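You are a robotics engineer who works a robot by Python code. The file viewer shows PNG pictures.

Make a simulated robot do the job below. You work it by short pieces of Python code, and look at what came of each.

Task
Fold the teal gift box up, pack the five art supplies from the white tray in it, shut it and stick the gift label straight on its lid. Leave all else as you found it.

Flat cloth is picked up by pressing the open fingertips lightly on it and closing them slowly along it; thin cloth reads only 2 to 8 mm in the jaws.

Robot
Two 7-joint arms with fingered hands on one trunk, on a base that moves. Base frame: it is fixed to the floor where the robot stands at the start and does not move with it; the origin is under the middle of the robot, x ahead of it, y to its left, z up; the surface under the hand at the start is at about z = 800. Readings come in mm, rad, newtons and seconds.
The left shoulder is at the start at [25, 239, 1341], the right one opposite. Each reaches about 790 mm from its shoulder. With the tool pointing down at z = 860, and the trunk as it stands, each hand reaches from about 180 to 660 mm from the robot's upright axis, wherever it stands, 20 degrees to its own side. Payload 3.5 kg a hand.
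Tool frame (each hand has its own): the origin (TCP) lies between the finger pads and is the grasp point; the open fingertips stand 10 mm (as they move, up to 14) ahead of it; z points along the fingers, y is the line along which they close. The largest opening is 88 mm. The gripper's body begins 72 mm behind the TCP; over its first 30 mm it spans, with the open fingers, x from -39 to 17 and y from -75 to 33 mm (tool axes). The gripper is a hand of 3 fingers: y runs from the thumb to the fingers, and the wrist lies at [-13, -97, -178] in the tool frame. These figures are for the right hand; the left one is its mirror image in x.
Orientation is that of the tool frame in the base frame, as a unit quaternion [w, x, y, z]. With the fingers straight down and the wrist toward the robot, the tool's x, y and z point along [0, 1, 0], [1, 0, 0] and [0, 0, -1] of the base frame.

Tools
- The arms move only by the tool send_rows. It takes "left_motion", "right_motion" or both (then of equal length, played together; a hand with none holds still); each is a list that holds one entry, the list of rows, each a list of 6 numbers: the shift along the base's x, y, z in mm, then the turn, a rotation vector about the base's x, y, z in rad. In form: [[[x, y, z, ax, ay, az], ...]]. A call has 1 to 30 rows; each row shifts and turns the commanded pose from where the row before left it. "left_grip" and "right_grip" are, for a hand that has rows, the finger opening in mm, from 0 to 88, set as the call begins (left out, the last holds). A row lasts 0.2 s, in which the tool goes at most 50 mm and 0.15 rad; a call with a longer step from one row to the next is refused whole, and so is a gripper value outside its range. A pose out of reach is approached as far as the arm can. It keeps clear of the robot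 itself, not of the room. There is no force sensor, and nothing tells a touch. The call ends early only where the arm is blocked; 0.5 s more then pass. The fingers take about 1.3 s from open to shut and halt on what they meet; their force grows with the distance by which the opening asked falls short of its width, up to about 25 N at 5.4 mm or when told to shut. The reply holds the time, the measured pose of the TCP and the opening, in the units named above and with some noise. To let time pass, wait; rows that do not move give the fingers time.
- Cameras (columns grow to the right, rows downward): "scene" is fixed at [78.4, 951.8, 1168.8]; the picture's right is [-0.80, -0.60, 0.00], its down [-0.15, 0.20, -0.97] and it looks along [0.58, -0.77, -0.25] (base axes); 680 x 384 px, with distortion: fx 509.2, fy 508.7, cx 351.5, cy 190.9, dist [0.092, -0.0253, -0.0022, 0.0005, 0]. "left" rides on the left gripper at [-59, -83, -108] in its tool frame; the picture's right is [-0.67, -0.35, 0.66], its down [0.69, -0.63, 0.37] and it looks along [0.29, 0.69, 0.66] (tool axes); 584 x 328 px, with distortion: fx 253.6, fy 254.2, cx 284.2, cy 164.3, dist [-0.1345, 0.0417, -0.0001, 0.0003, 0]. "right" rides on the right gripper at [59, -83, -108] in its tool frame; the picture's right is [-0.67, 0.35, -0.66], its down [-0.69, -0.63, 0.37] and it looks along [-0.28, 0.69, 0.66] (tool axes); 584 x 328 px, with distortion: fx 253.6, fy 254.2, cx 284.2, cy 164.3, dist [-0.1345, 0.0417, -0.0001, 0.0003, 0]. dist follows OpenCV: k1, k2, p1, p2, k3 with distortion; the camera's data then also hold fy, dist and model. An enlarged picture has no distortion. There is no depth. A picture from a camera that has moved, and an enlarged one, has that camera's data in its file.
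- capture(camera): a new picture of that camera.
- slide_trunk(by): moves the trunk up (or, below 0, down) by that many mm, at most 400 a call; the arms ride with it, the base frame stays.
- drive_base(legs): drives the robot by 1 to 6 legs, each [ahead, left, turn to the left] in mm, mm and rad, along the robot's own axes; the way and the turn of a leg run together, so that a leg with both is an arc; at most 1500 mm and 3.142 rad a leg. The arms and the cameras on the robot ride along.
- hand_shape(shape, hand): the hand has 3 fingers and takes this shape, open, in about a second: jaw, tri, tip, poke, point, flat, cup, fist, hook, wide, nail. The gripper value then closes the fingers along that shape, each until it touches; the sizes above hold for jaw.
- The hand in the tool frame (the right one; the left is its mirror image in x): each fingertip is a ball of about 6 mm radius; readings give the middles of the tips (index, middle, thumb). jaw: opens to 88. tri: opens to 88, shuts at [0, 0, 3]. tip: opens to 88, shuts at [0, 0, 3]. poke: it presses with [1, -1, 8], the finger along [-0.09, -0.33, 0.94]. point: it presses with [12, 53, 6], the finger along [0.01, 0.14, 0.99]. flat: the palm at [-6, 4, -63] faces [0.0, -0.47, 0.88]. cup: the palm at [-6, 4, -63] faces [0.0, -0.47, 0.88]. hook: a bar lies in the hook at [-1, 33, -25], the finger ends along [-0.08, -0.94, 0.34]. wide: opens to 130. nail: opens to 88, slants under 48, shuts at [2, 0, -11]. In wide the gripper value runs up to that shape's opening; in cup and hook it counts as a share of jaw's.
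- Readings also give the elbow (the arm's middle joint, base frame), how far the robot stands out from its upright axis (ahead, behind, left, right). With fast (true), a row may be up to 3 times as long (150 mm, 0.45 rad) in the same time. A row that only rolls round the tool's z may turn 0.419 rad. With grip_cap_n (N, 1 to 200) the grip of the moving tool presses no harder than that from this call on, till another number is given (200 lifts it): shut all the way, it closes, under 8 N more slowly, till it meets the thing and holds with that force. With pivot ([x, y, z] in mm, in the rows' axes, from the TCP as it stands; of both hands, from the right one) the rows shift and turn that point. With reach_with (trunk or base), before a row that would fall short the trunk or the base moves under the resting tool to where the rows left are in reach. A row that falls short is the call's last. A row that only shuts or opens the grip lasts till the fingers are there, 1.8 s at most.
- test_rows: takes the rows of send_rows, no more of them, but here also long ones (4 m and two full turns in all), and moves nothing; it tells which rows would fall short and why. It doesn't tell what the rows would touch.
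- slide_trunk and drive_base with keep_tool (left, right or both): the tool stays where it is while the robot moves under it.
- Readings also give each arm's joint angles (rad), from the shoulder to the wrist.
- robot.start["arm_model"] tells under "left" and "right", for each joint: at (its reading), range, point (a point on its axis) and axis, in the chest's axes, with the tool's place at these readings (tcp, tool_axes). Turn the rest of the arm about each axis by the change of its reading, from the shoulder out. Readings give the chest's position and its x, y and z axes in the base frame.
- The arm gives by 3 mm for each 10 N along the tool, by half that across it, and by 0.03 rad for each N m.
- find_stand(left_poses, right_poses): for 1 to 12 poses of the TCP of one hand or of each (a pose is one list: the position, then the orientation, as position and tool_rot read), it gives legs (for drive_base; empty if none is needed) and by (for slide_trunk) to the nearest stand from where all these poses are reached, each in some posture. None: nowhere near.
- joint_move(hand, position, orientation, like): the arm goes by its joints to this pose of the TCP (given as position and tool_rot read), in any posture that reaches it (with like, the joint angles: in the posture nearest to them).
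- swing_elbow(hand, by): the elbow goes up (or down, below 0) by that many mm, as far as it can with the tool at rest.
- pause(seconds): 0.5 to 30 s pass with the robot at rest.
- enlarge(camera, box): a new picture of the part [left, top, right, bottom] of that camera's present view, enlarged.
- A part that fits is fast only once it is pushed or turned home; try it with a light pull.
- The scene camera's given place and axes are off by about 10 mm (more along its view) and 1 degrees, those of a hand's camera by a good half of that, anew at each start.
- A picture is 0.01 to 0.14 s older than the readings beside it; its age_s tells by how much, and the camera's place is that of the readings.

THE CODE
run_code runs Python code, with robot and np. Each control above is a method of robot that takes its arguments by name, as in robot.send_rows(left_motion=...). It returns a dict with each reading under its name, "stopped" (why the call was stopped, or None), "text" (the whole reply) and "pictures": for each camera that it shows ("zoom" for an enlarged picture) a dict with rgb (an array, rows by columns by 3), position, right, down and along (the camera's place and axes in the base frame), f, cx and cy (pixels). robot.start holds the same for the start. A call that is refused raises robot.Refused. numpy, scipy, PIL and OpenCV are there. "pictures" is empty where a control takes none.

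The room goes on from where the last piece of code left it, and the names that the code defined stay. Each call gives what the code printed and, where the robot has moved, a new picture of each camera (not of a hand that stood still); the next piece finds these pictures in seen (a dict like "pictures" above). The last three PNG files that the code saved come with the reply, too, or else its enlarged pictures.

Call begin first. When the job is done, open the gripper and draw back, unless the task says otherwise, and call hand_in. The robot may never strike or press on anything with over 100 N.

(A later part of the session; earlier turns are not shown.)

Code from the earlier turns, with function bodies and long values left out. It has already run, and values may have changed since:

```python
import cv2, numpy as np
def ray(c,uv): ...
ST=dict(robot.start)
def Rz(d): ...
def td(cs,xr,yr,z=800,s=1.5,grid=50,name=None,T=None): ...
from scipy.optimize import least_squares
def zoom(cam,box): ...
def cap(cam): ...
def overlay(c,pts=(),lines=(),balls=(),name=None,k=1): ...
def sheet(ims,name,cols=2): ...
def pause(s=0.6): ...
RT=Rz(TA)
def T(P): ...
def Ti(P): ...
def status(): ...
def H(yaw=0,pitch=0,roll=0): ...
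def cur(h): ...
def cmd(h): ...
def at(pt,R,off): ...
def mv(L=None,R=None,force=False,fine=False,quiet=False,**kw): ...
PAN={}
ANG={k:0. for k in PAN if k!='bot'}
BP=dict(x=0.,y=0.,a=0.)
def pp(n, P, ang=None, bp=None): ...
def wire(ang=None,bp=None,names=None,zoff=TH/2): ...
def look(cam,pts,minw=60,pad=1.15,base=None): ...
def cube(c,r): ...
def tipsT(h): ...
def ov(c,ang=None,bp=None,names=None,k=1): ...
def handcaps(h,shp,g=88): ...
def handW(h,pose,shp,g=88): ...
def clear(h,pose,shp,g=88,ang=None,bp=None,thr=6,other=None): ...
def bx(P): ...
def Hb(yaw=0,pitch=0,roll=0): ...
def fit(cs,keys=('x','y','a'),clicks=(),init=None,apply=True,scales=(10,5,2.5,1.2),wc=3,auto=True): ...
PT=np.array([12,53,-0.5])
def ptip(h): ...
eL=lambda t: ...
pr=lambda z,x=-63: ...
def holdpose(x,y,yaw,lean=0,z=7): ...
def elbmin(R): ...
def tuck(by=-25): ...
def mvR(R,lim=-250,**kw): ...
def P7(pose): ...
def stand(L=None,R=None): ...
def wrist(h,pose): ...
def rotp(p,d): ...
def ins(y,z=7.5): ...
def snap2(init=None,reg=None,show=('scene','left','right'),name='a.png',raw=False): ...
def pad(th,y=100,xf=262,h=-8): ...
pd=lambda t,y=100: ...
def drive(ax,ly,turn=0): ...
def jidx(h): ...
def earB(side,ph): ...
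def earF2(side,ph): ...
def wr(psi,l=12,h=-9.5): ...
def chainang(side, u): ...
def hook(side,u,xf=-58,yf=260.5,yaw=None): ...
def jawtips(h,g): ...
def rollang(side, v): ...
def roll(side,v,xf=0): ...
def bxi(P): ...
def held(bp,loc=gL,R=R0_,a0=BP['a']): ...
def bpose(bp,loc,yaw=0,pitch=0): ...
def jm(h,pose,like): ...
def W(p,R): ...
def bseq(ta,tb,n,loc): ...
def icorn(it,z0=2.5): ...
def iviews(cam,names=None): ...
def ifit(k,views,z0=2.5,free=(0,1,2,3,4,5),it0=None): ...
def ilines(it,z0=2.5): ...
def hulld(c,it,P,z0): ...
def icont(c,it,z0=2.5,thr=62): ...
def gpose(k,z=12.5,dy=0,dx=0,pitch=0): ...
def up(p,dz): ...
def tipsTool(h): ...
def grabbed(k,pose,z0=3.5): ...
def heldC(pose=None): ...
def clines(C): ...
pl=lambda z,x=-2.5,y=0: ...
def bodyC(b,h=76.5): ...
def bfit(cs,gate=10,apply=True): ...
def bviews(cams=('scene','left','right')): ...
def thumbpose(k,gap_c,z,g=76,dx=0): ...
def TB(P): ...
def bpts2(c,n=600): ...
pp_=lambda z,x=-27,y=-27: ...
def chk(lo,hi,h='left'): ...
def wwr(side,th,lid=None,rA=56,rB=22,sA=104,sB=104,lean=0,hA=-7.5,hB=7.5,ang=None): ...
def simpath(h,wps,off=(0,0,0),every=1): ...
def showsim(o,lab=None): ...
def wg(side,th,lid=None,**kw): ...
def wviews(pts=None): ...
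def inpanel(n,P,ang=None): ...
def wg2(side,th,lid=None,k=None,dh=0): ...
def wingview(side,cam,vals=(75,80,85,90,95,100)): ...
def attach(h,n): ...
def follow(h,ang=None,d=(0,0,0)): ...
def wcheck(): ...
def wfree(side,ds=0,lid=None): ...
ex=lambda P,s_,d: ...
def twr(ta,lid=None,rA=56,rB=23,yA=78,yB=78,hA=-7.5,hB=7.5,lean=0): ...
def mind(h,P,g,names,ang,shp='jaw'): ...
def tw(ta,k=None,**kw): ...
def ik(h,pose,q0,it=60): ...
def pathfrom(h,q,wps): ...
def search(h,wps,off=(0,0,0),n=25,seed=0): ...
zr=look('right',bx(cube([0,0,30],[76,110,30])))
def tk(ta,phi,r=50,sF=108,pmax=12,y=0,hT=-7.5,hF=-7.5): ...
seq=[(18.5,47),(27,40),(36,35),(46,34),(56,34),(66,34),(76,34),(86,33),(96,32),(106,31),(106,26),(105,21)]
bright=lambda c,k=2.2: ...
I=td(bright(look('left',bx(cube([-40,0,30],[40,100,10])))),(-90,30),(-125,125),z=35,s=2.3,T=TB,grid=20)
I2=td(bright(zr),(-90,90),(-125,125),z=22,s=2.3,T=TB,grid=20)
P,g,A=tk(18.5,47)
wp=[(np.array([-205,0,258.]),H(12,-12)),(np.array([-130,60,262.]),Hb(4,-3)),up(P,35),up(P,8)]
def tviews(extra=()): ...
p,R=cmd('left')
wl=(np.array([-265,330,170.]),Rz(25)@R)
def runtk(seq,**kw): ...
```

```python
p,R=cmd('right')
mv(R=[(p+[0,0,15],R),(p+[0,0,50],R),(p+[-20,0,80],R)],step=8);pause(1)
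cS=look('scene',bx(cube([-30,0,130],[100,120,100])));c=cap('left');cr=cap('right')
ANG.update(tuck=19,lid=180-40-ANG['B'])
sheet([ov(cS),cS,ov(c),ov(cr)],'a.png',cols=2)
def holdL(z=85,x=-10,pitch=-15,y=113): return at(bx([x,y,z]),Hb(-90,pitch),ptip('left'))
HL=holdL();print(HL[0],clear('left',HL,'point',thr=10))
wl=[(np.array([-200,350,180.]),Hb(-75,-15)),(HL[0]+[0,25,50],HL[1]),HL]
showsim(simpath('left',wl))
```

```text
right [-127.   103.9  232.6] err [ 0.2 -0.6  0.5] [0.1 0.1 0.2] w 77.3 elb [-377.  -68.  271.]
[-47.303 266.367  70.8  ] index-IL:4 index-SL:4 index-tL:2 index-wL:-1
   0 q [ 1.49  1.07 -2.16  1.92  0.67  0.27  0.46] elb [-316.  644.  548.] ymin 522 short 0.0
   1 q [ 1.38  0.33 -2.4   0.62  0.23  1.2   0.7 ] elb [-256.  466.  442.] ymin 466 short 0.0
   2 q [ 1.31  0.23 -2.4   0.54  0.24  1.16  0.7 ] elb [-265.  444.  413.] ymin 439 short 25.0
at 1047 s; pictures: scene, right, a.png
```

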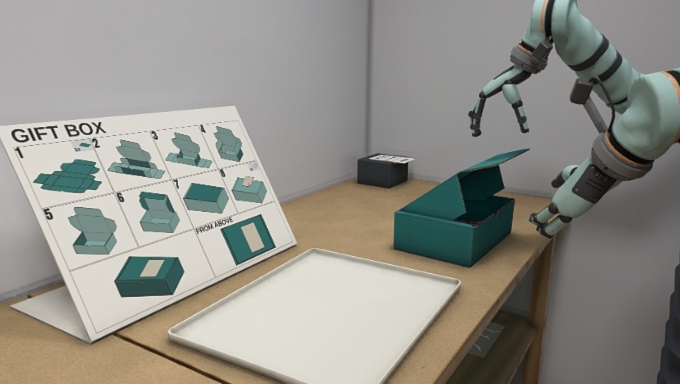

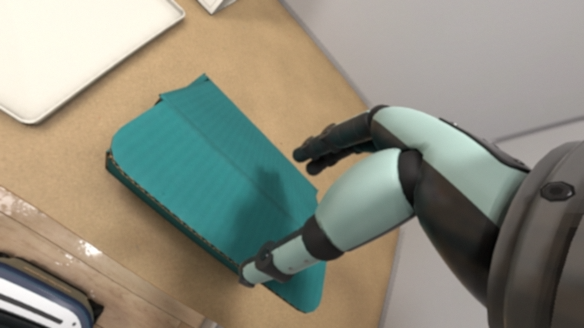

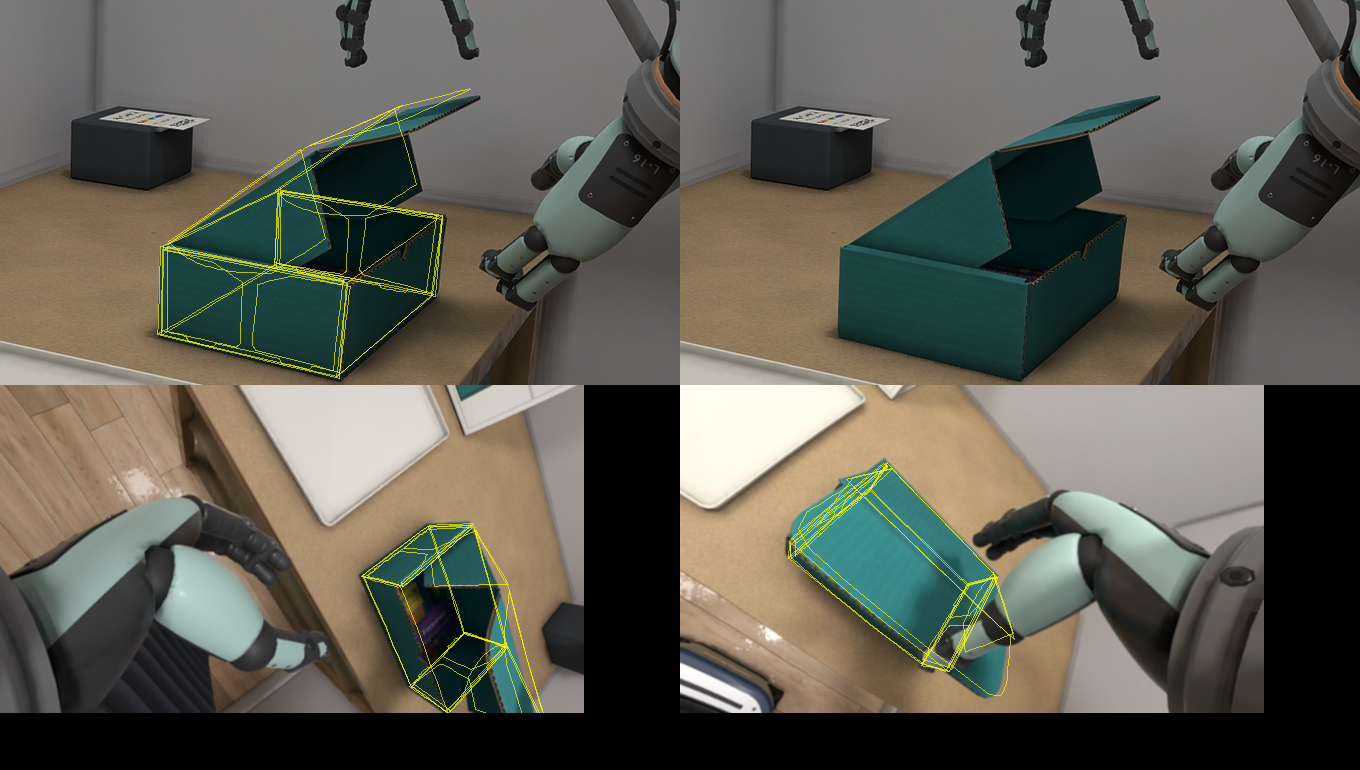

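```python
print(ANG,BP)
status()
```

```text
{'F': 87.5, 'B': 89, 'lid': 51, 'tuck': 19, 'eFL': 88, 'eBL': 89, 'wL': 89.5, 'SL': 90, 'tL': 90, 'IL': 90, 'eFR': 85, 'eBR': 90, 'wR': 89.5, 'SR': 90, 'tR': 90, 'IR': 90} {'x': -55.6, 'y': 102.5, 'a': -2.2, 'p': 0, 'z': 0}
left tcpT [-263.9  327.7  170.2] elbowT [-644.  506.  222.] q [-0.311, 0.225, -0.386, 2.37, 0.641, -1.59, 2.681] jaw 44.0
right tcpT [-126.9  104.2  232.6] elbowT [-377.  -68.  273.] q [0.548, 0.243, -0.417, 1.92, 1.072, -2.361, 1.548] jaw 77.3
baseT [-580.  216.] out [517.0, 257.0, 356.0, 348.0] rightmost -132 chest [-603.  213.  509.] [-385.0, 70.0]
at 1047 s; pictures: none, as the robot has not moved
```

```python
cs=cap('scene');cl=cap('left');cr=cap('right')
z=look('scene',[bx([-120,-130,0]),bx([80,130,220]),bx([-120,130,220]),bx([80,-130,0]),bx([-120,130,0])])
sheet([ov(cs),z,ov(cl),ov(cr)],'a.png')
ov(z).save('b.png')
```

```text
at 1047 s; pictures: a.png, b.png
```

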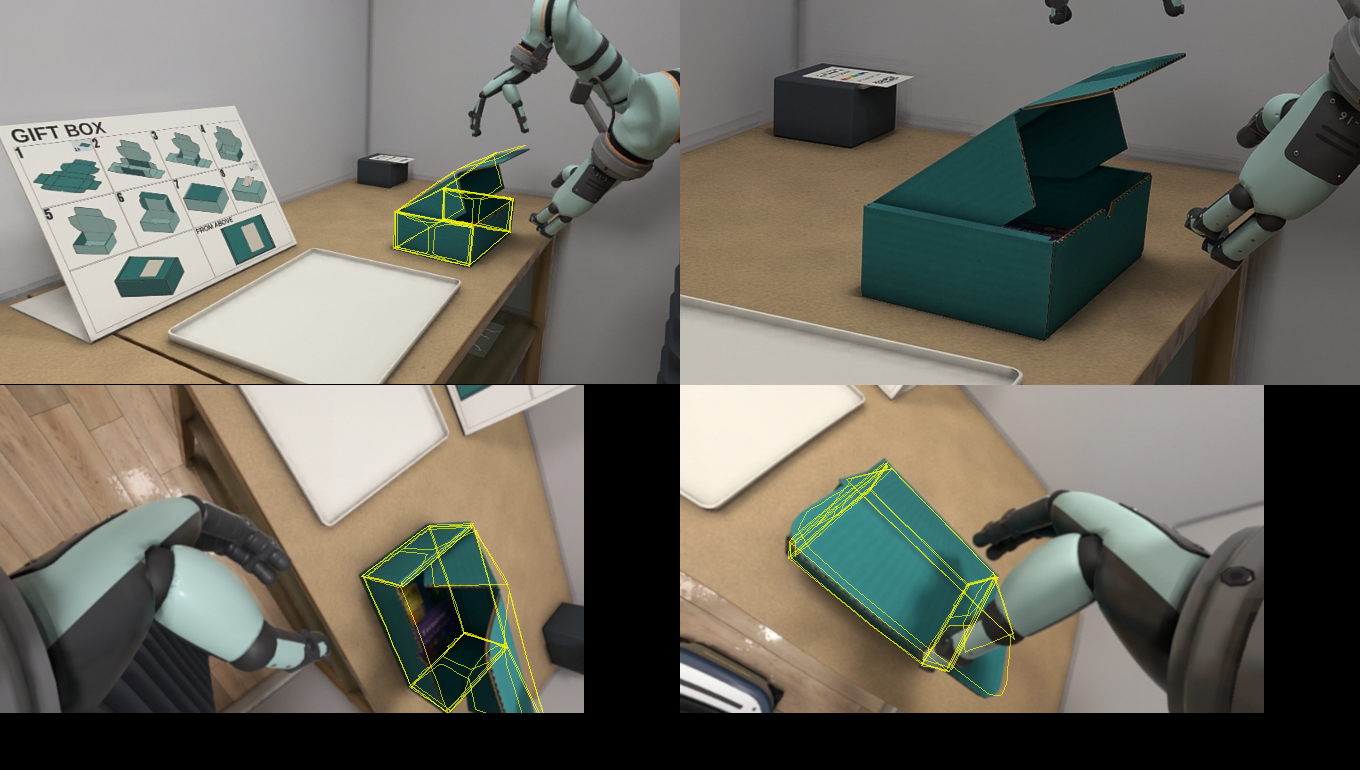

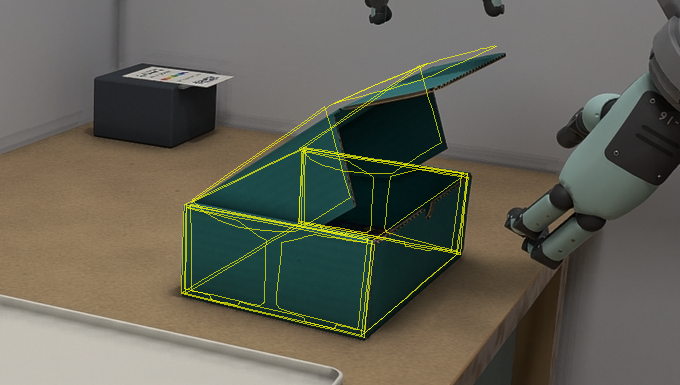

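```python
zs=look('scene',[pp('tuck',[368,s*99,0]) for s in(-1,1)]+[pp('lid',[299.5,s*104,0]) for s in(-1,1)],pad=1.5)
A_=dict(ANG,lid=54)
sheet([bright(zs) if False else zs,ov(zs,A_),cr,ov(cr,A_,names=['lid','tuck'])],'a.png')
print(PAN['tuck'] if not isinstance(PAN['tuck'],dict) else {k:v for k,v in PAN['tuck'].items()})
print(PAN['F']); print(PAN['wL'])
```

```text
('lid', (299.5, 0), (0, -1, 0), [(299.5, -99), (299.5, 99), (350, 99), (363, 93), (368, 80), (368, -80), (363, -93), (350, -99)])
('bot', (-76, 0), (0, 1, 0), [(-76, -112.5), (-76, 112.5), (-151, 112.5), (-151, -112.5)])
('lid', (0, 104.5), (1, 0, 0), [(153, 104.5), (156, 117), (164, 130), (176, 143), (195, 157), (216, 169.5), (270, 169.5), (293, 104.5)])
at 1047 s; pictures: a.png
```

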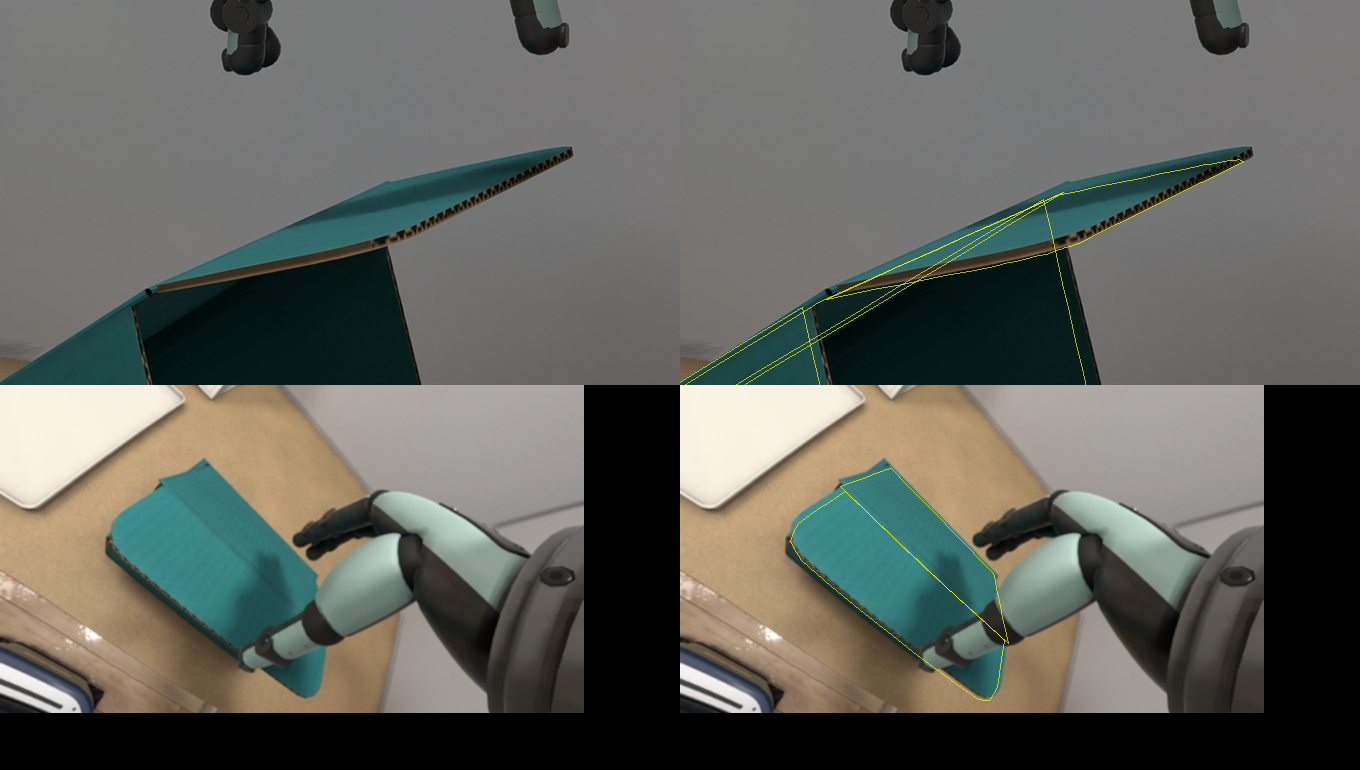

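```python
ck=[(zs,'tuck',(299.5,99,0),(150,292)),(zs,'tuck',(368,-80,0),(571,151)),(zs,'tuck',(368,80,0),(400,237)),(cr,'lid',(299.5,104.5,0),(160,94))]
fit([],('lid','tuck'),clicks=ck,auto=False)
print('phi',180-ANG['lid']-ANG['B'], 'tip',bxi(pp('tuck',[368,0,0])))
NO=np.array([0,-1.,6.0])
def notch(ta,phi,pitch,y=40,back=0,yaw=0):
    A={'tuck':ta,'lid':180-phi-ANG['B']}
    return at(pp('tuck',[368+back,y,0],A),Hb(yaw,pitch),NO),A
def stopL(y=70,z=62,yaw=-80,pitch=-10,gap=1.0):
    R=Hb(yaw,pitch);P,r,n=handcaps('left','jaw',0);Q=(P@R.T)@Rz(BP['a']);k=Q[:,2]+z<82
    x=78.8+gap-(Q[k,0]-r[k]).min()
    return bx([x,y,z]),R
seq=[(19,38,-70),(30,40,-70),(45,42,-70),(60,43,-72),(75,44,-75),(90,44,-75)]
for yaw,pitch,y in[(-90,0,60),(-75,-10,70),(-75,-25,70),(-60,-20,85),(-90,-30,60)]:
    S_=stopL(y,62,yaw,pitch);print(yaw,pitch,y,bxi(S_[0]).round(1),'wrist',(S_[0]+S_[1]@[13,-97,-178]).round(),[clear('left',S_,'jaw',0,{'lid':180-89-ph,'tuck':50},thr=8) for ph in(30,48)])
    for off in(0,50):
        search('left',[up(S_,170),S_],off=(off,0,0),n=8)[:0]
```

```text
fit {'lid': 53.7, 'tuck': 19.3} median 3.43
phi 37.30873640796224 tip [-105.554   -0.     187.836]
-90 0 60 [93.3 60.  62. ] wrist [ 57. 255. 240.] ['index-B:1 index-lid:2 thumb-B:7', 'index-B:1 index-lid:1 thumb-B:7 thumb-lid:8']
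-75 -10 70 [91.7 70.  62. ] wrist [ 23. 295. 220.] ['index-B:3 index-lid:5 thumb-B:1 thumb-lid:2', 'index-B:3 index-lid:4 thumb-B:1 thumb-lid:1']
margin 0.00 short 55.3 dq 0.36 [ 1.49  0.36 -1.73  0.85  2.84 -0.73 -0.98] -> [ 1.14  0.17 -1.66  0.48  2.86 -0.8  -1.24] elb [-198.  443.  473.] [-233.  426.  377.]
margin 0.00 short 124.2 dq 0.47 [ 1.02  0.04 -0.27  0.83 -2.52  1.45  1.77] -> [ 0.89 -0.09 -0.28  0.51 -2.38  1.08  1.56] elb [-242.  406.  366.] [-272.  381.  332.]
margin 0.00 short 156.7 dq 0.48 [ 1.06  0.14 -0.49  0.84  1.62 -1.34 -0.53] -> [ 1.09 -0.12 -0.4   0.07  1.73 -0.99 -1.34] elb [-234.  423.  375.] [-247.  356.  381.]
margin 0.00 short 984.7 dq 3.17 [ 1.13  0.24 -0.79  0.84 -1.93  1.17  1.94] -> [ 2.97  1.11  2.57  2.51 -1.26 -2.66  3.  ] elb [-223.  440.  394.] [-452.  606.  795.]
-75 -25 70 [94.6 70.  62. ] wrist [ 18. 331. 182.] ['index-B:5 index-lid:6 thumb-B:2 thumb-IL:6 thumb-SL:5 thumb-eBL:7 thumb-lid:2 thumb-tL:5 thumb-wL:3', 'index-B:5 index-lid:6 thumb-B:2 thumb-IL:6 thumb-SL:5 thumb-eBL:7 thumb-lid:1 thumb-tL:5 thumb-wL:2']
margin 0.00 short 348.1 dq 0.93 [ 0.92  0.07 -0.23  0.87 -2.23  1.31  1.63] -> [ 1.46 -0.05  0.04  0.03 -1.54  1.25  0.35] elb [-254.  423.  344.] [-212.  354.  490.]
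margin 0.00 short 473.4 dq 4.16 [ 1.08  0.33 -0.91  0.88 -1.41  0.92  1.73] -> [ 1.31 -0.4  -2.25  0.03 -2.86  2.2  -3.  ] elb [-230.  467.  382.] [-294.  271.  388.]
margin 0.00 short 924.5 dq 6.00 [ 1.05  0.31 -0.83  0.88 -1.51  0.97  1.74] -> [ 2.52 -0.4   2.57  0.03  1.69 -2.86  3.  ] elb [-233.  463.  376.] [-341.  218.  660.]
margin 0.00 short 1022.6 dq 5.72 [ 1.    0.25 -0.65  0.87  1.98 -1.07 -0.84] -> [ 0.86 -0.4  -0.51  0.24  2.86 -2.07  0.55] elb [-240.  453.  363.] [-319.  294.  334.]
-60 -20 85 [99.2 85.  62. ] wrist [-13. 324. 196.] ['thumb-B:2 thumb-IL:7 thumb-SL:5 thumb-eBL:5 thumb-lid:2 thumb-tL:5 thumb-wL:4', 'thumb-B:2 thumb-IL:7 thumb-SL:5 thumb-eBL:5 thumb-lid:2 thumb-tL:5 thumb-wL:4']
margin 0.00 short 709.3 dq 2.36 [ 1.03 -0.02  0.    0.69 -2.54  1.18  1.8 ] -> [-1.15  0.19 -0.83  2.51 -2.86  1.57  3.  ] elb [-289.  395.  374.] [-849.  437.  376.]
margin 0.00 short 783.7 dq 4.58 [ 1.13  0.23 -0.75  0.7  -1.75  0.86  2.  ] -> [ 0.7  -0.34  0.34  0.94 -2.86  1.33  1.25] elb [-274.  432.  394.] [-376.  340.  297.]
margin 0.00 short 914.2 dq 2.52 [ 1.17  0.28 -0.94  0.7   2.03 -0.78 -0.73] -> [ 2.97  2.57  0.26  0.03 -0.07 -2.86 -3.  ] elb [-269.  438.  403.] [-627.  715.  433.]
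margin 0.00 short 997.8 dq 4.12 [ 1.06  0.12 -0.38  0.69  1.54 -1.03 -0.66] -> [-1.15 -0.4  -0.57  0.03 -0.79 -2.86 -3.  ] elb [-282.  416.  381.] [-777.  286.  356.]
margin 0.00 short 13.0 dq 0.42 [ 0.8  -0.04 -0.07  1.13 -2.72  1.34  1.94] -> [ 1.06 -0.09  0.28  0.03 -2.2   0.8   1.17] elb [-286.  405.  308.] [-241.  383.  377.]
margin 0.00 short 17.7 dq 0.43 [ 0.97  0.36 -0.79  1.14 -2.    0.84  2.36] -> [ 1.05 -0.08 -0.48  0.03 -1.42  0.79  1.14] elb [-247.  490.  356.] [-249.  367.  370.]
margin 0.00 short 17.7 dq 0.44 [ 0.99  0.38 -0.83  1.14 -1.95  0.81  2.38] -> [ 1.05 -0.08 -0.52  0.03 -1.39  0.79  1.14] elb [-244.  493.  361.] [-250.  367.  370.]
margin 0.01 short 21.7 dq 0.38 [ 1.45  0.52 -1.75  1.15  2.84 -0.24 -1.1 ] -> [ 1.04 -0.04 -1.24  0.08  2.85 -0.76 -1.56] elb [-202.  496.  472.] [-259.  371.  352.]
-90 -30 60 [93. 60. 62.] wrist [ 59. 331. 168.] ['index-B:1 index-lid:2 thumb-B:5 thumb-lid:5 thumb-wL:7', 'index-B:1 index-lid:1 thumb-B:5 thumb-lid:5 thumb-wL:7']
at 1047 s; pictures: none, as the robot has not moved
```

```python
def holdL(z=85,x=-45,pitch=-20,y=113.5,yaw=-50): return at(bx([x,y,z]),Hb(yaw,pitch),ptip('left'))
print('PT',PT, 'strip',bxi(pp('tL',np.c_[np.array(PAN['tL'][3]),np.full(len(PAN['tL'][3]),-1.5)])).round(1))
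for yaw,pitch,x in[(-50,-20,-45),(-65,-20,-45),(-40,-30,-45)]:
    S_=holdL(85,x,pitch,113.5,yaw);print(yaw,pitch,'wrist',(S_[0]+S_[1]@[13,-97,-178]).round(),clear('left',S_,'point',thr=5))
    q=ik('left',up(S_,60),[0.5,0.6,-0.5,2.1,1.2,-1.5,0.6]);print(q if q is None else q.round(2))
    if q is not None:
        mg,sh,Q,E,dq=pathfrom('left',q,[up(S_,60),S_]);print('  ',mg,sh,Q[-1].round(2),E[-1].round())
    o=simpath('left',[up(cur('left'),40),up(S_,70),S_]);showsim(o)
seq=[(19,37.5,-65),(30,39,-65),(45,41,-65),(60,42,-68),(75,43,-70),(90,43,-72)]
P0=notch(19,37.5,-65,back=30)[0]
wp=[(np.array([-200,140,260.]),Hb(0,-20)),up(P0,25),P0]+[notch(*s)[0] for s in seq]
showsim(simpath('right',wp))
S_=holdL()
for s in seq:
    P,A_=notch(*s);print(s,P[0].round(),(P[0]+P[1]@[-13,-97,-178]).round(),clear('right',P,'jaw',0,A_,other=handW('left',S_,'point')))
```

```text
PT [12.  53.  -0.5] strip [[-73.5 115.3  78. ]
 [ 73.5 115.3  78. ]
 [ 73.5 108.6  78. ]
 [-73.5 108.6  78. ]]
-50 -20 wrist [-200.  392.  200.] index-IL:4 index-SL:4 index-tL:2 index-wL:-0
[ 0.37  0.44 -0.6   1.64  1.08 -0.82 -0.14]
   0.8056461576357946 9.878256089475228e-09 [ 0.36  0.4  -0.66  1.45  1.14 -0.63 -0.38] [-436.  549.  251.]
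   0 q [-0.26  0.16 -0.36  2.47  0.74 -1.83  2.77] elb [-626.  492.  215.] ymin 492 short 0.0
   1 q [ 0.86  0.79 -1.34  1.7   0.54 -0.35  0.79] elb [-339.  619.  379.] ymin 506 short 0.0
   2 q [ 0.76  0.67 -1.35  1.47  0.42 -0.2   0.71] elb [-351.  594.  338.] ymin 594 short 0.0
-65 -20 wrist [-151.  413.  200.] index-IL:4 index-SL:4 index-tL:2 index-wL:-0
[ 0.5   0.48 -0.62  1.45  1.59 -0.92 -0.6 ]
   0.7792021295829699 2.7834310165139285e-09 [ 0.47  0.38 -0.61  1.23  1.66 -0.87 -0.87] [-402.  537.  265.]
   0 q [-0.26  0.16 -0.36  2.47  0.74 -1.83  2.77] elb [-626.  492.  215.] ymin 492 short 0.0
   1 q [ 1.25  0.76 -1.85  1.5   0.67  0.18  0.61] elb [-284.  585.  459.] ymin 507 short 0.0
   2 q [ 1.12  0.62 -1.85  1.25  0.6   0.3   0.54] elb [-289.  559.  406.] ymin 559 short 0.0
-40 -30 wrist [-241.  383.  164.] index-IL:4 index-SL:4 index-tL:2 index-wL:0
[ 0.23  0.39 -0.61  1.68  0.72 -0.53 -0.03]
   0.7907923573309188 9.130579100976696e-09 [ 0.27  0.39 -0.73  1.46  0.75 -0.27 -0.16] [-465.  547.  239.]
   0 q [-0.26  0.16 -0.36  2.47  0.74 -1.83  2.77] elb [-626.  492.  215.] ymin 492 short 0.0
   1 q [ 0.62  0.72 -1.19  1.73 -0.14 -0.44  1.33] elb [-383.  616.  324.] ymin 504 short 0.0
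   2 q [ 0.48  0.57 -1.09  1.47 -0.41 -0.23  1.3 ] elb [-413.  583.  279.] ymin 583 short 0.0
   0 q [ 0.39  0.36 -0.85  2.34  0.43 -2.19  1.71] elb [-428. -101.  248.] ymin -101 short 0.0
   1 q [ 0.46  0.52 -1.42  1.96 -0.66 -1.93  2.27] elb [-422. -139.  265.] ymin -145 short 0.0
   2 q [ 0.44  0.5  -1.44  1.87 -0.69 -1.91  2.34] elb [-428. -134.  260.] ymin -134 short 0.0
   3 q [ 0.48  0.48 -1.42  1.79 -0.67 -1.86  2.37] elb [-415. -129.  265.] ymin -132 short 0.0
   4 q [ 0.47  0.48 -1.42  1.76 -0.68 -1.86  2.39] elb [-417. -127.  263.] ymin -127 short 0.0
   5 q [ 0.47  0.46 -1.42  1.7  -0.7  -1.85  2.43] elb [-418. -123.  261.] ymin -123 short 0.0
   6 q [ 0.46  0.43 -1.43  1.59 -0.76 -1.85  2.52] elb [-420. -114.  256.] ymin -114 short 0.0
   7 q [ 0.46  0.39 -1.44  1.47 -0.8  -1.85  2.59] elb [-419. -103.  253.] ymin -103 short 0.0
   8 q [ 0.47  0.34 -1.43  1.34 -0.84 -1.85  2.68] elb [-417.  -89.  250.] ymin -89 short 0.0
(19, 37.5, -65) [-164.  147.  192.] [-367.  141.  180.] index-tuck:0 middle-tuck:0 thumb-tuck:-0
(30, 39, -65) [-164.  147.  184.] [-367.  141.  172.] index-tuck:0 middle-tuck:0 thumb-tuck:-0
(45, 41, -65) [-162.  147.  173.] [-364.  141.  160.] index-tuck:0 middle-tuck:0 thumb-tuck:-0
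(60, 42, -68) [-157.  146.  158.] [-359.  141.  135.] index-tuck:-0 middle-tuck:-0 thumb-tuck:0
(75, 43, -70) [-148.  146.  145.] [-349.  141.  114.] index-tuck:-1 middle-tuck:-1 thumb-tuck:1
(90, 43, -72) [-137.  146.  131.] [-337.  140.   93.] index-tuck:-2 middle-tuck:-2 thumb-tuck:1
at 1047 s; pictures: none, as the robot has not moved
```

```python
P0=notch(19.3,37.3,-65,back=0)[0];R_=P0[1];Pb=(P0[0]-R_[:,2]*25,R_)
mv(R=[up(cur('right'),25),(np.array([-200,140,262.]),Hb(0,-20)),up(Pb,20),Pb],rg=0,grip_cap_n=200,fine=True)
print(tipsTool('right'))
pts=[pp('tuck',[368,40,0]),cur('right')[0]]
zs=look('scene',pts,minw=90);zr=look('right',pts,minw=200);zl=look('left',pts,minw=200)
sheet([overlay(c,lines=wire(names=['tuck']),balls=T(np.array(tipsT('right')))) for c in(zs,zr,zl)]+[cap('scene')],'a.png')
```

```text
right [-186.4  147.5  200.9] err [ 0.8 -0.1 -0.9] [-0.2  0.1 -0.2] w 0.0 elb [-412. -132.  265.]
[[ 5.  -0.8  2. ]
 [-8.  -0.2  2. ]
 [-0.7 -0.4  0.4]]
at 1051 s; pictures: scene, right, a.png
```

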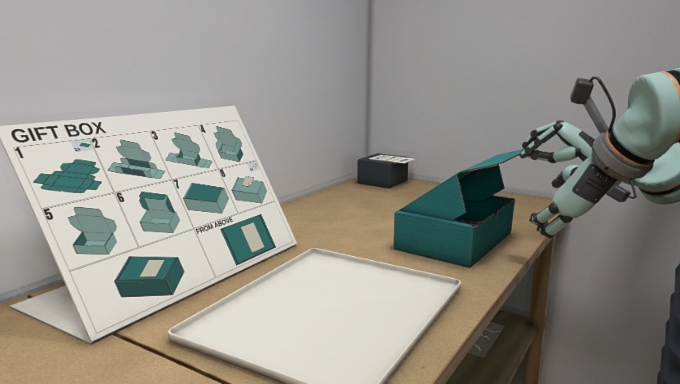

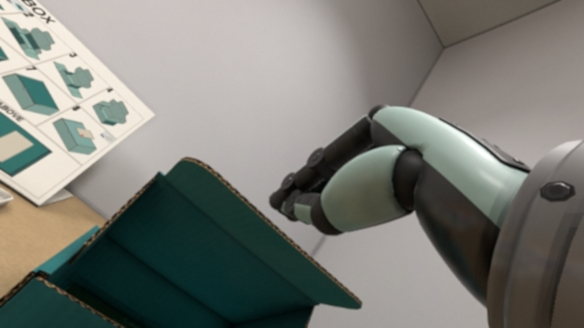

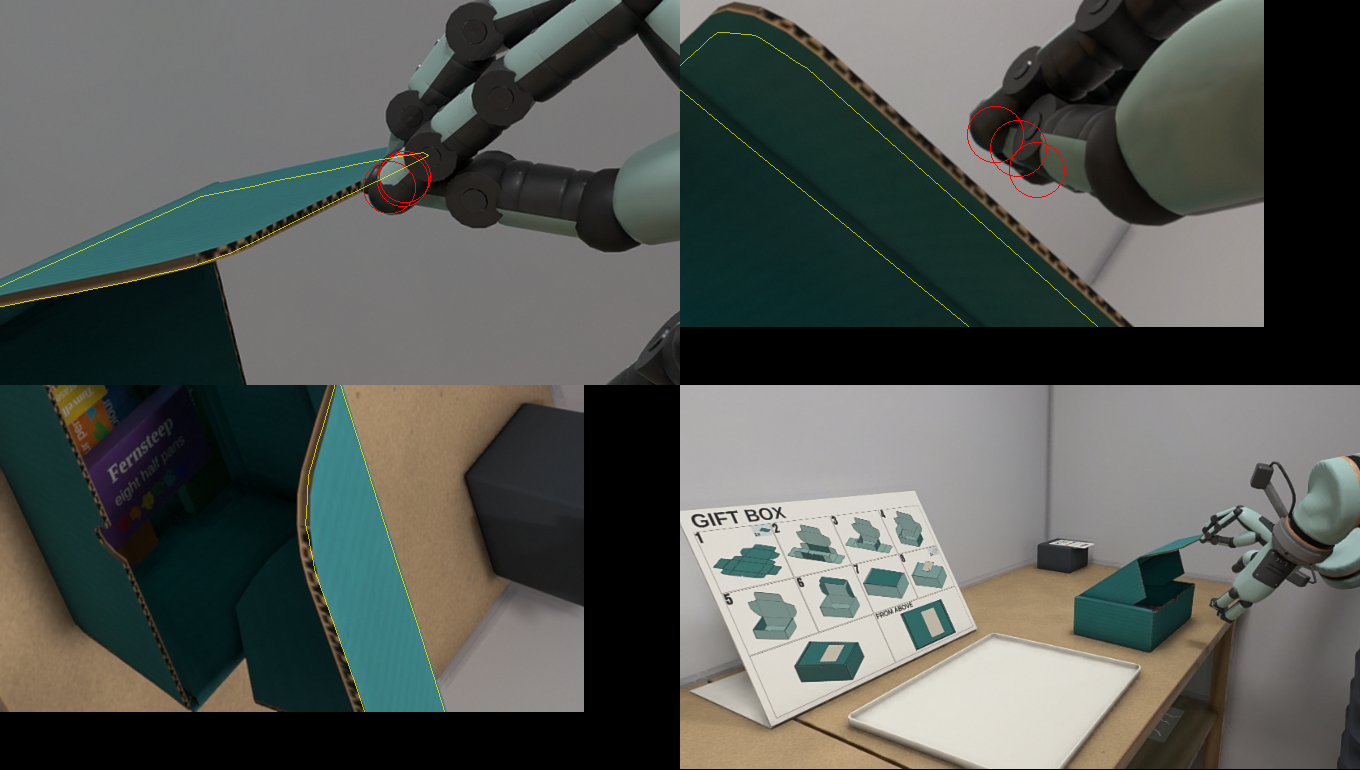

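```python
mv(R=cmd('right'),rg=1.0);pause(0.8)
print(tipsTool('right'),ST['right_gripper_width'])
pts=[pp('tuck',[368,40,0]),cur('right')[0]]
zs=look('scene',pts+[pp('tuck',[330,99,0])],minw=90);zr=look('right',pts,minw=200);zl=look('left',[pp('tuck',[368,80,0]),pp('tuck',[368,-80,0]),pp('tuck',[300,0,0])],minw=200)
sheet([overlay(c,lines=wire(names=['tuck']),balls=T(np.array(tipsT('right')))) for c in(zs,zr,zl)]+[zs],'a.png')
```

```text
right [-186.8  147.   200.6] err [ 0.4 -0.6 -1.2] [-0.2  0.1 -0.2] w 0.0 elb [-418. -134.  266.]
[[ 5.2 -1.9  2. ]
 [-6.9  0.4  1.9]
 [-0.7 -0.4  0.4]] 0.0
at 1057 s; pictures: scene, a.png
```

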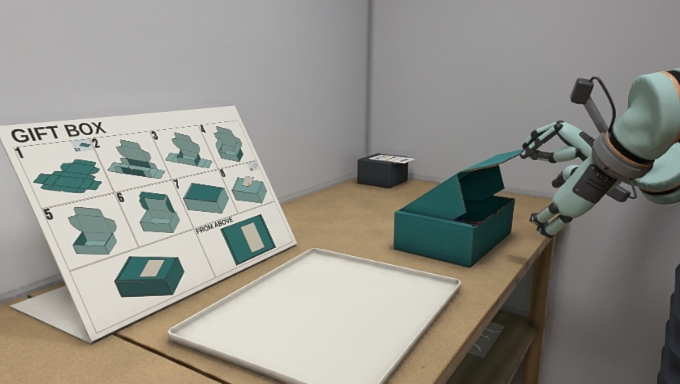

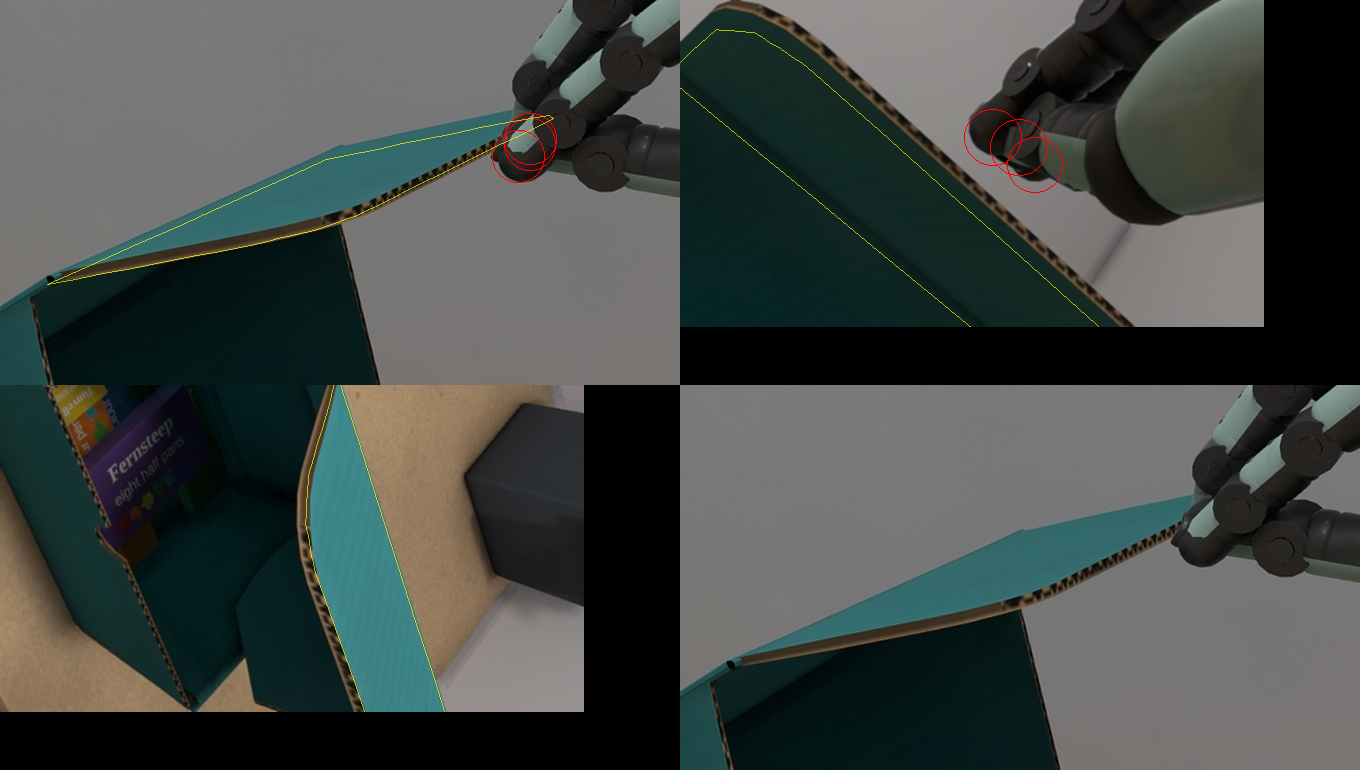

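```python
for g in (20,3,20,1.5):
    mv(R=cmd('right'),rg=g,quiet=True);pause(0.6)
    print(g,ST['right_gripper_width'],tipsTool('right').tolist())
# triangulate the tuck edge (mid-thickness): line = p + s*dir
obs=[(zs,(400,204)),(zs,(470,158)),(zr,(800-680,36)),(zr,(960-680,170)),(zr,(1110-680,306)),(zl,(320,600-385)),(zl,(352,700-385))]
def edgefit(obs,x0):
    def f(x):
        d=Rz(BP['a']+x[2])@np.array([0,1,x[3]/100]);p=bx([x[0],0,x[1]]);o=[]
        for c,uv in obs:
            r=ray(c,uv);r=r[1] if isinstance(r,tuple) else r
            r=np.ravel(r)@RT;n=np.cross(r,d);o.append((Ti(c['position'])-p)@n/np.linalg.norm(n))
        return np.r_[o,x[2]*0.5,x[3]*0.7]
    s=least_squares(f,x0);print(s.x.round(1),s.fun.round(1));return s.x
e=edgefit(obs,[-105,188,0,0])
```

```text
20 18.0 [[4.900000000000004, 15.700000000000012, 4.200000000000006], [-8.90000000000002, 16.400000000000016, 3.799999999999993], [0.2999999999999925, -16.399999999999952, 3.4999999999999813]]
3 1.4 [[5.299999999999975, 7.099999999999968, 4.099999999999969], [-9.300000000000006, 6.400000000000044, 2.7999999999999905], [-0.09999999999999783, -7.300000000000008, 3.1]]
20 18.5 [[5.400000000000009, 16.100000000000037, 3.8999999999999755], [-8.600000000000007, 15.799999999999947, 2.9000000000000004], [0.09999999999998876, -17.399999999999984, 2.7999999999999936]]
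1.5 0.0 [[4.999999999999968, -2.7999999999999443, 1.0999999999999932], [-9.800000000000011, 1.5999999999999648, 2.8000000000000282], [-2.1999999999999926, 1.9000000000000428, 0.09999999999995997]]
[-113.2  190.9    0.3   -1.1] [-1.   0.7 -0.7  0.6  0.1  0.8 -0.5  0.1 -0.8]
at 1064 s; pictures: scene
```

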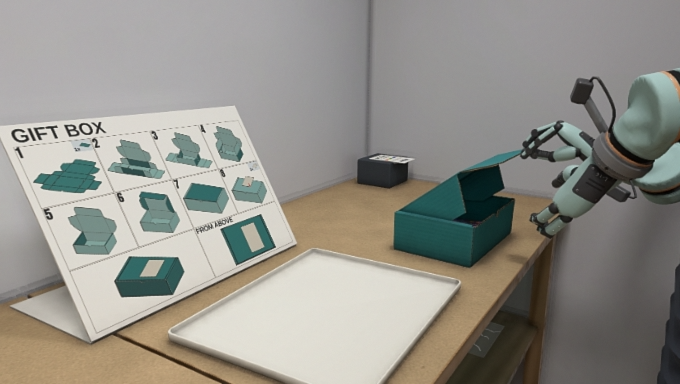

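```python
mv(R=cmd('right'),rg=20,quiet=True)
cr=cap('right');cl=cap('left')
zr=zoom('right',[0,130,352,328]);zl=look('left',[pp('F',[-151,112,0]),pp('F',[-151,-112,0]),pp('F',[-76,112,0]),pp('lid',[299,104,0])],pad=1.1)
zs=look('scene',[pp('F',[-151,112,0]),pp('F',[-151,-112,0]),pp('F',[-76,112,0]),pp('B',[151,112,0])],pad=1.2)
def brt(c,g=0.6):
    d=dict(c);d['rgb']=(255*(c['rgb']/255.)**g).astype(np.uint8);return d
N_=['F','lid','tuck','B','SL','tL','tR','wL']
sheet([brt(zr),ov(brt(zr),names=N_),brt(zl),ov(brt(zl),names=N_),brt(zs),ov(brt(zs),names=N_)],'a.png')
```

```text
at 1066 s; pictures: scene, right, a.png
```

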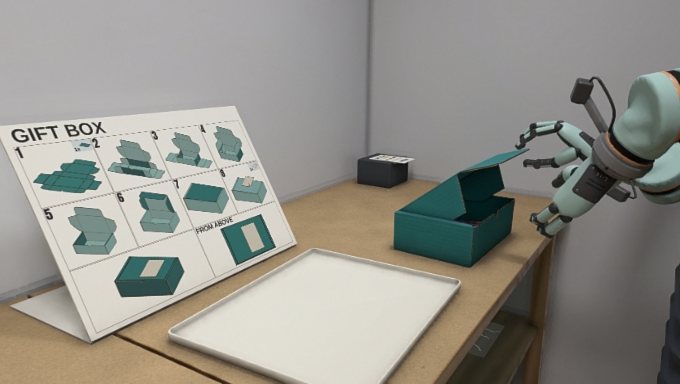

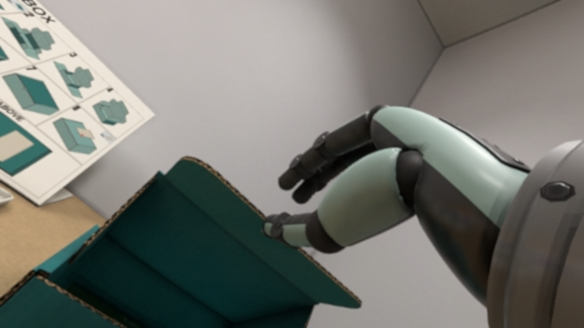

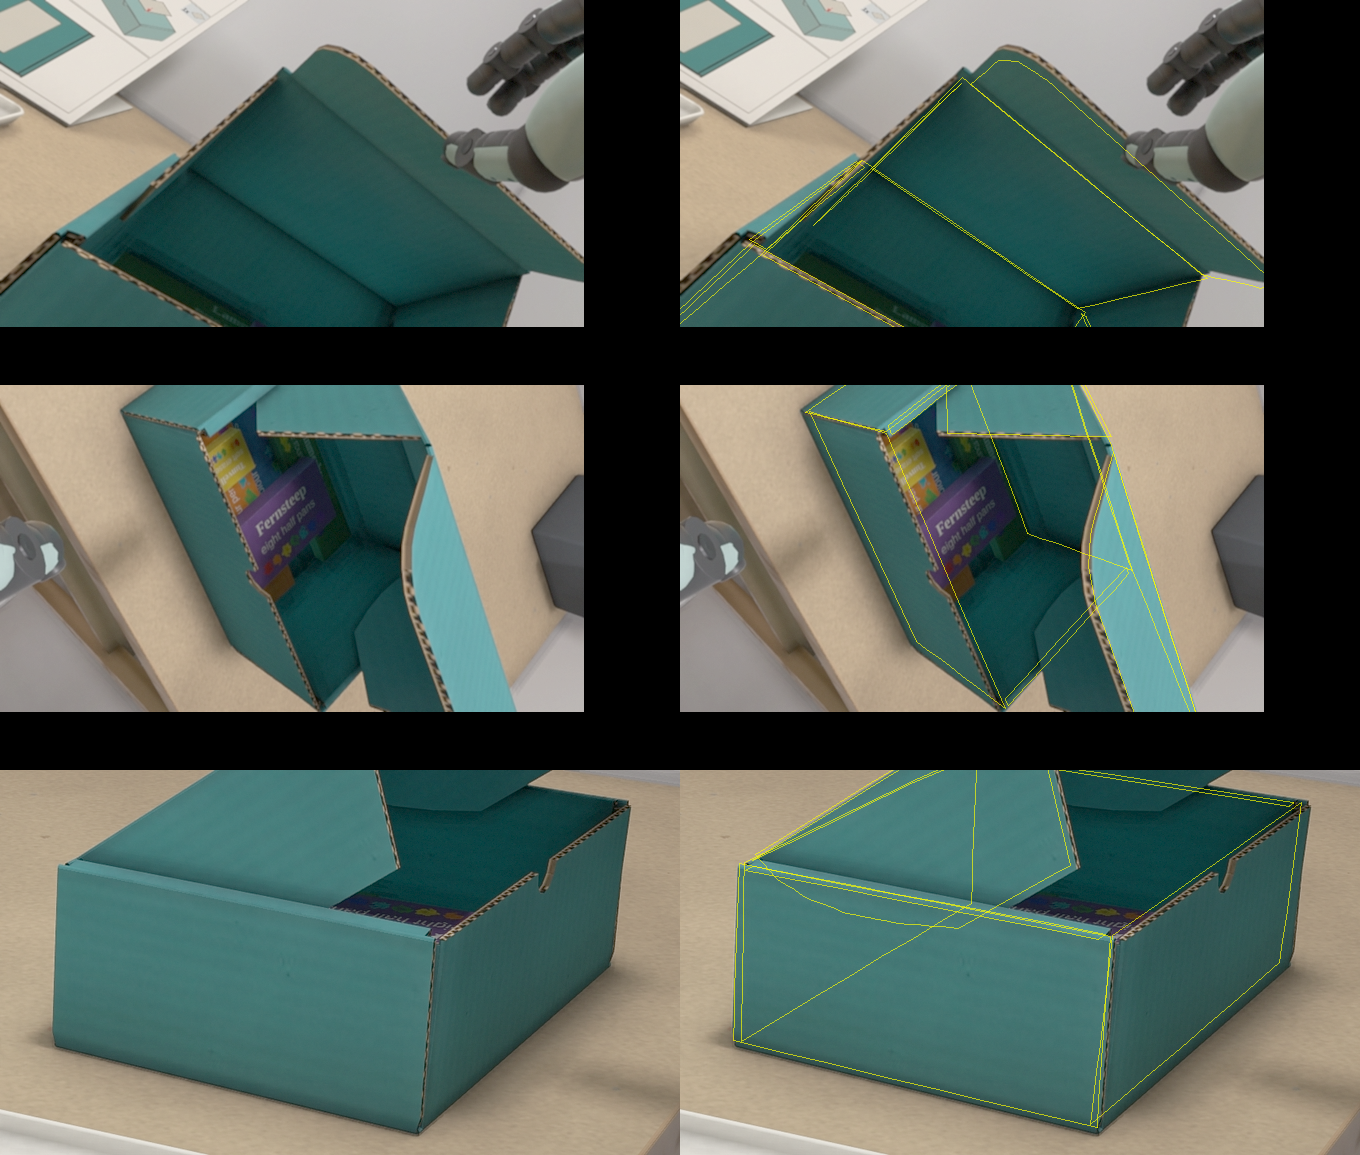

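```python
zs2=obs[0][0]
def triT(*o):
    A=np.zeros((3,3));b=np.zeros(3)
    for c,uv in o:
        r=ray(c,uv)[0];M=np.eye(3)-np.outer(r,r);A+=M;b+=M@c['position']
    P=np.linalg.solve(A,b);return Ti(P),[round(float(np.linalg.norm(np.cross(P-c['position'],ray(c,uv)[0]))),1) for c,uv in o]
for nm,o,mod in[('Ftop',[(zr,(62,240)),(zl,(200,46)),(zs,(438,169))],pp('F',[-151,112.5,0])),
  ('lidFL',[(zr,(283,70)),(zl,(428,61)),(zs2,(49,281))],pp('lid',[299.5,104.5,0])),
  ('botFL',[(zl,(123,25)),(zs,(422,361))],bx([-77,116,0])),
  ('wing',[(zr,(124,218)),(zl,(259,48)),(zs,(398,97))],pp('wL',[270,169.5,0])),
  ('backL',[(zr,(175,157)),(zs,(62,96))],bx([74,116,78])),
  ('FtopR',[(zl,(320,708-385)),(zs,(629,805-770))],pp('F',[-151,-112.5,0]))]:
    P,r=triT(*o);print(nm,bxi(P).round(1),r,'model',bxi(mod).round(1))
```

```text
Ftop [-81.3 116.7  77.1] [0.5, 0.4, 0.1] model [-79.3 112.5  76.4]
lidFL [-45.5 107.  168.1] [0.5, 1.1, 0.9] model [-40.4 104.5 166.7]
botFL [-80.1 117.3   2.5] [0.7, 0.7] model [-77. 116.   0.]
wing [-61.2 106.1  92.6] [7.9, 2.7, 5.3] model [-56.3 105.1  97.1]
backL [ 73.7 118.1  77.2] [0.3, 0.3] model [ 74. 116.  78.]
FtopR [ -82.6 -105.8   77.9] [0.3, 0.3] model [ -79.3 -112.5   76.4]
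at 1066 s; pictures: none, as the robot has not moved
```

```python
p_=bx([-2,2,0]);BP['x'],BP['y']=float(p_[0]),float(p_[1])
print(PAN['lid'])
CR=302.;TP_=372.5
PAN['tuck']=('lid',(CR,0),(0,-1,0),[(x-299.5)*70.5/68.5+CR for x,y in []] or [((x-299.5)*70.5/68.5+CR,y) for x,y in PAN['tuck'][3]])
l=PAN['lid'];PAN['lid']=(l[0],l[1],l[2],[(CR if x>290 else x,y) for x,y in l[3]])
ANG['lid']=180-37.2-ANG['B'];ANG['tuck']=18.6
print(bxi(pp('tuck',[TP_,0,0])).round(1),bxi(pp('lid',[151.5,0,0])).round(1),bxi(pp('F',[-151,0,0])).round(1))
def AA(ta,phi): return {'tuck':ta,'lid':180-phi-ANG['B']}
WE=bxi(pp('F',[-151,0,-1.5]))[[0,2]]
def phi_wall(ta):  # lid angle at which the tuck's inner face lies on the front wall's outer top edge
    from scipy.optimize import brentq
    return brentq(lambda ph:inpanel('tuck',bx([WE[0],0,WE[1]]),AA(ta,ph))[2]-1.5,-3,22)
for ta in(25,35,45,55,65,75,85,90): 
    ph=phi_wall(ta);print(ta,round(ph,1),'rf',(inpanel('tuck',bx([WE[0],0,WE[1]]),AA(ta,ph))[0]-CR).round(1))
PK=np.array([1,2,3.])
def pk(ta,phi,r=50,pitch=-45,y=60,h=-7.5,yaw=0):
    A=AA(ta,phi);return at(pp('tuck',[CR+r,y,h],A),Hb(yaw,pitch),PK),A
S_=holdL(84,-45,-20,113.5,-62)
seq=[(18.6,37.2),(24,25),(30,12),(35,2),(45,3),(55,4),(65,5.5),(75,8),(85,15),(95,23),(104,30),(107,31),(106,26),(104,21)]
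for s in seq:
    P,A_=pk(*s);print(s,bxi(P[0]).round(),'wr',(P[0]+P[1]@[-13,-97,-178]).round(),'tip',bxi(pp('tuck',[TP_,0,0],A_))[[0,2]].round(1),clear('right',P,'poke',0,A_,other=handW('left',S_,'point')),'|',clear('left',S_,'point',0,A_,thr=2))
showsim(simpath('right',[up(pk(*seq[0])[0],30)]+[pk(*s)[0] for s in seq]))
```

```text
('B', (151.5, 0), (0, -1, 0), [(151.5, -104.5), (151.5, 104.5), (299.5, 104.5), (299.5, -104.5)])
[-109.4   -0.   190.5] [77.3 -0.  77. ] [-79.3  -0.   76.4]
25 1.6 rf 9.0
35 2.3 rf 10.1
45 3.2 rf 11.8
55 4.4 rf 14.5
65 6.2 rf 18.8
75 9.3 rf 26.6
85 14.9 rf 41.3
90 19.3 rf 52.8
(18.6, 37.2) [-91.  59. 192.] wr [-341.  162.  249.] tip [-109.4  190.5] index-tuck:0 | index-tL:1 index-wL:-0
(24, 25) [-112.   59.  150.] wr [-362.  162.  207.] tip [-129.6  141.8] index-tuck:-0 | index-tL:1 index-wL:-0
(30, 12) [-123.   59.  101.] wr [-373.  163.  158.] tip [-136.9   86.5] index-tuck:0 | index-tL:1 index-wL:-0
(35, 2) [-123.   59.   62.] wr [-373.  163.  119.] tip [-132.2   43.8] index-tuck:0 | index-lid:2 index-tL:1 index-wL:1
(45, 3) [-119.   59.   58.] wr [-369.  163.  115.] tip [-125.4   37.7] index-tuck:0 | index-lid:1 index-tL:1 index-wL:0
(55, 4) [-114.   59.   54.] wr [-364.  162.  111.] tip [-117.2   32.7] index-tuck:0 | index-lid:1 index-tL:1 index-wL:-0
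(65, 5.5) [-108.   59.   53.] wr [-358.  162.  110.] tip [-108.3   30.7] index-tuck:0 | index-lid:2 index-tL:1 index-wL:-0
(75, 8) [-102.   59.   56.] wr [-352.  162.  113.] tip [-99.3  33. ] index-tuck:0 | index-tL:1 index-wL:-0
(85, 15) [-96.  59.  72.] wr [-346.  162.  130.] tip [-92.2  49.7] index-F:6 index-tuck:0 | index-tL:1 index-wL:-0
(95, 23) [-87.  59.  91.] wr [-337.  161.  149.] tip [-83.   68.7] index-tuck:0 | index-tL:1 index-wL:-0
(104, 30) [-78.  59. 107.] wr [-328.  161.  164.] tip [-72.5  84.5] index-tuck:-0 | index-tL:1 index-wL:-0
(107, 31) [-75.  59. 109.] wr [-325.  161.  166.] tip [-68.7  86.1] index-tuck:-0 | index-tL:1 index-wL:-0
(106, 26) [-78.  59.  96.] wr [-328.  161.  153.] tip [-70.2  73.5] index-tuck:0 | index-tL:1 index-wL:-0
(104, 21) [-80.  59.  83.] wr [-330.  161.  140.] tip [-71.8  60.9] index-F:-0 index-tuck:-0 thumb-tuck:5 | index-tL:1 index-wL:-0
   0 q [ 0.57  0.47 -1.26  2.   -0.17 -1.86  2.08] elb [-385. -122.  281.] ymin -132 short 0.0
   1 q [ 0.56  0.46 -1.31  1.91 -0.23 -1.82  2.14] elb [-390. -120.  277.] ymin -121 short 0.0
   2 q [ 0.5   0.44 -1.38  1.82 -0.33 -1.8   2.23] elb [-407. -115.  264.] ymin -118 short 0.0
   3 q [ 0.47  0.39 -1.44  1.66 -0.41 -1.76  2.35] elb [-419. -104.  254.] ymin -112 short 0.0
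   4 q [ 0.46  0.34 -1.48  1.49 -0.46 -1.71  2.45] elb [-424.  -89.  247.] ymin -97 short 0.0
   5 q [ 0.46  0.33 -1.48  1.46 -0.47 -1.7   2.46] elb [-422.  -87.  248.] ymin -87 short 0.0
   6 q [ 0.47  0.33 -1.48  1.43 -0.47 -1.68  2.47] elb [-419.  -84.  248.] ymin -84 short 0.0
   7 q [ 0.48  0.32 -1.48  1.41 -0.47 -1.67  2.47] elb [-416.  -82.  249.] ymin -82 short 0.0
   8 q [ 0.49  0.32 -1.47  1.41 -0.46 -1.66  2.47] elb [-413.  -82.  252.] ymin -82 short 0.0
   9 q [ 0.51  0.35 -1.45  1.47 -0.43 -1.67  2.42] elb [-407.  -89.  256.] ymin -89 short 0.0
   10 q [ 0.53  0.37 -1.43  1.54 -0.39 -1.68  2.38] elb [-400.  -95.  262.] ymin -95 short 0.0
   11 q [ 0.56  0.39 -1.41  1.58 -0.36 -1.67  2.34] elb [-393.  -99.  267.] ymin -99 short 0.0
   12 q [ 0.56  0.39 -1.41  1.58 -0.36 -1.67  2.34] elb [-391.  -99.  269.] ymin -99 short 0.0
   13 q [ 0.55  0.38 -1.42  1.53 -0.38 -1.66  2.37] elb [-395.  -95.  265.] ymin -95 short 0.0
   14 q [ 0.54  0.36 -1.44  1.48 -0.4  -1.65  2.4 ] elb [-398.  -90.  262.] ymin -90 short 0.0
at 1066 s; pictures: none, as the robot has not moved
```

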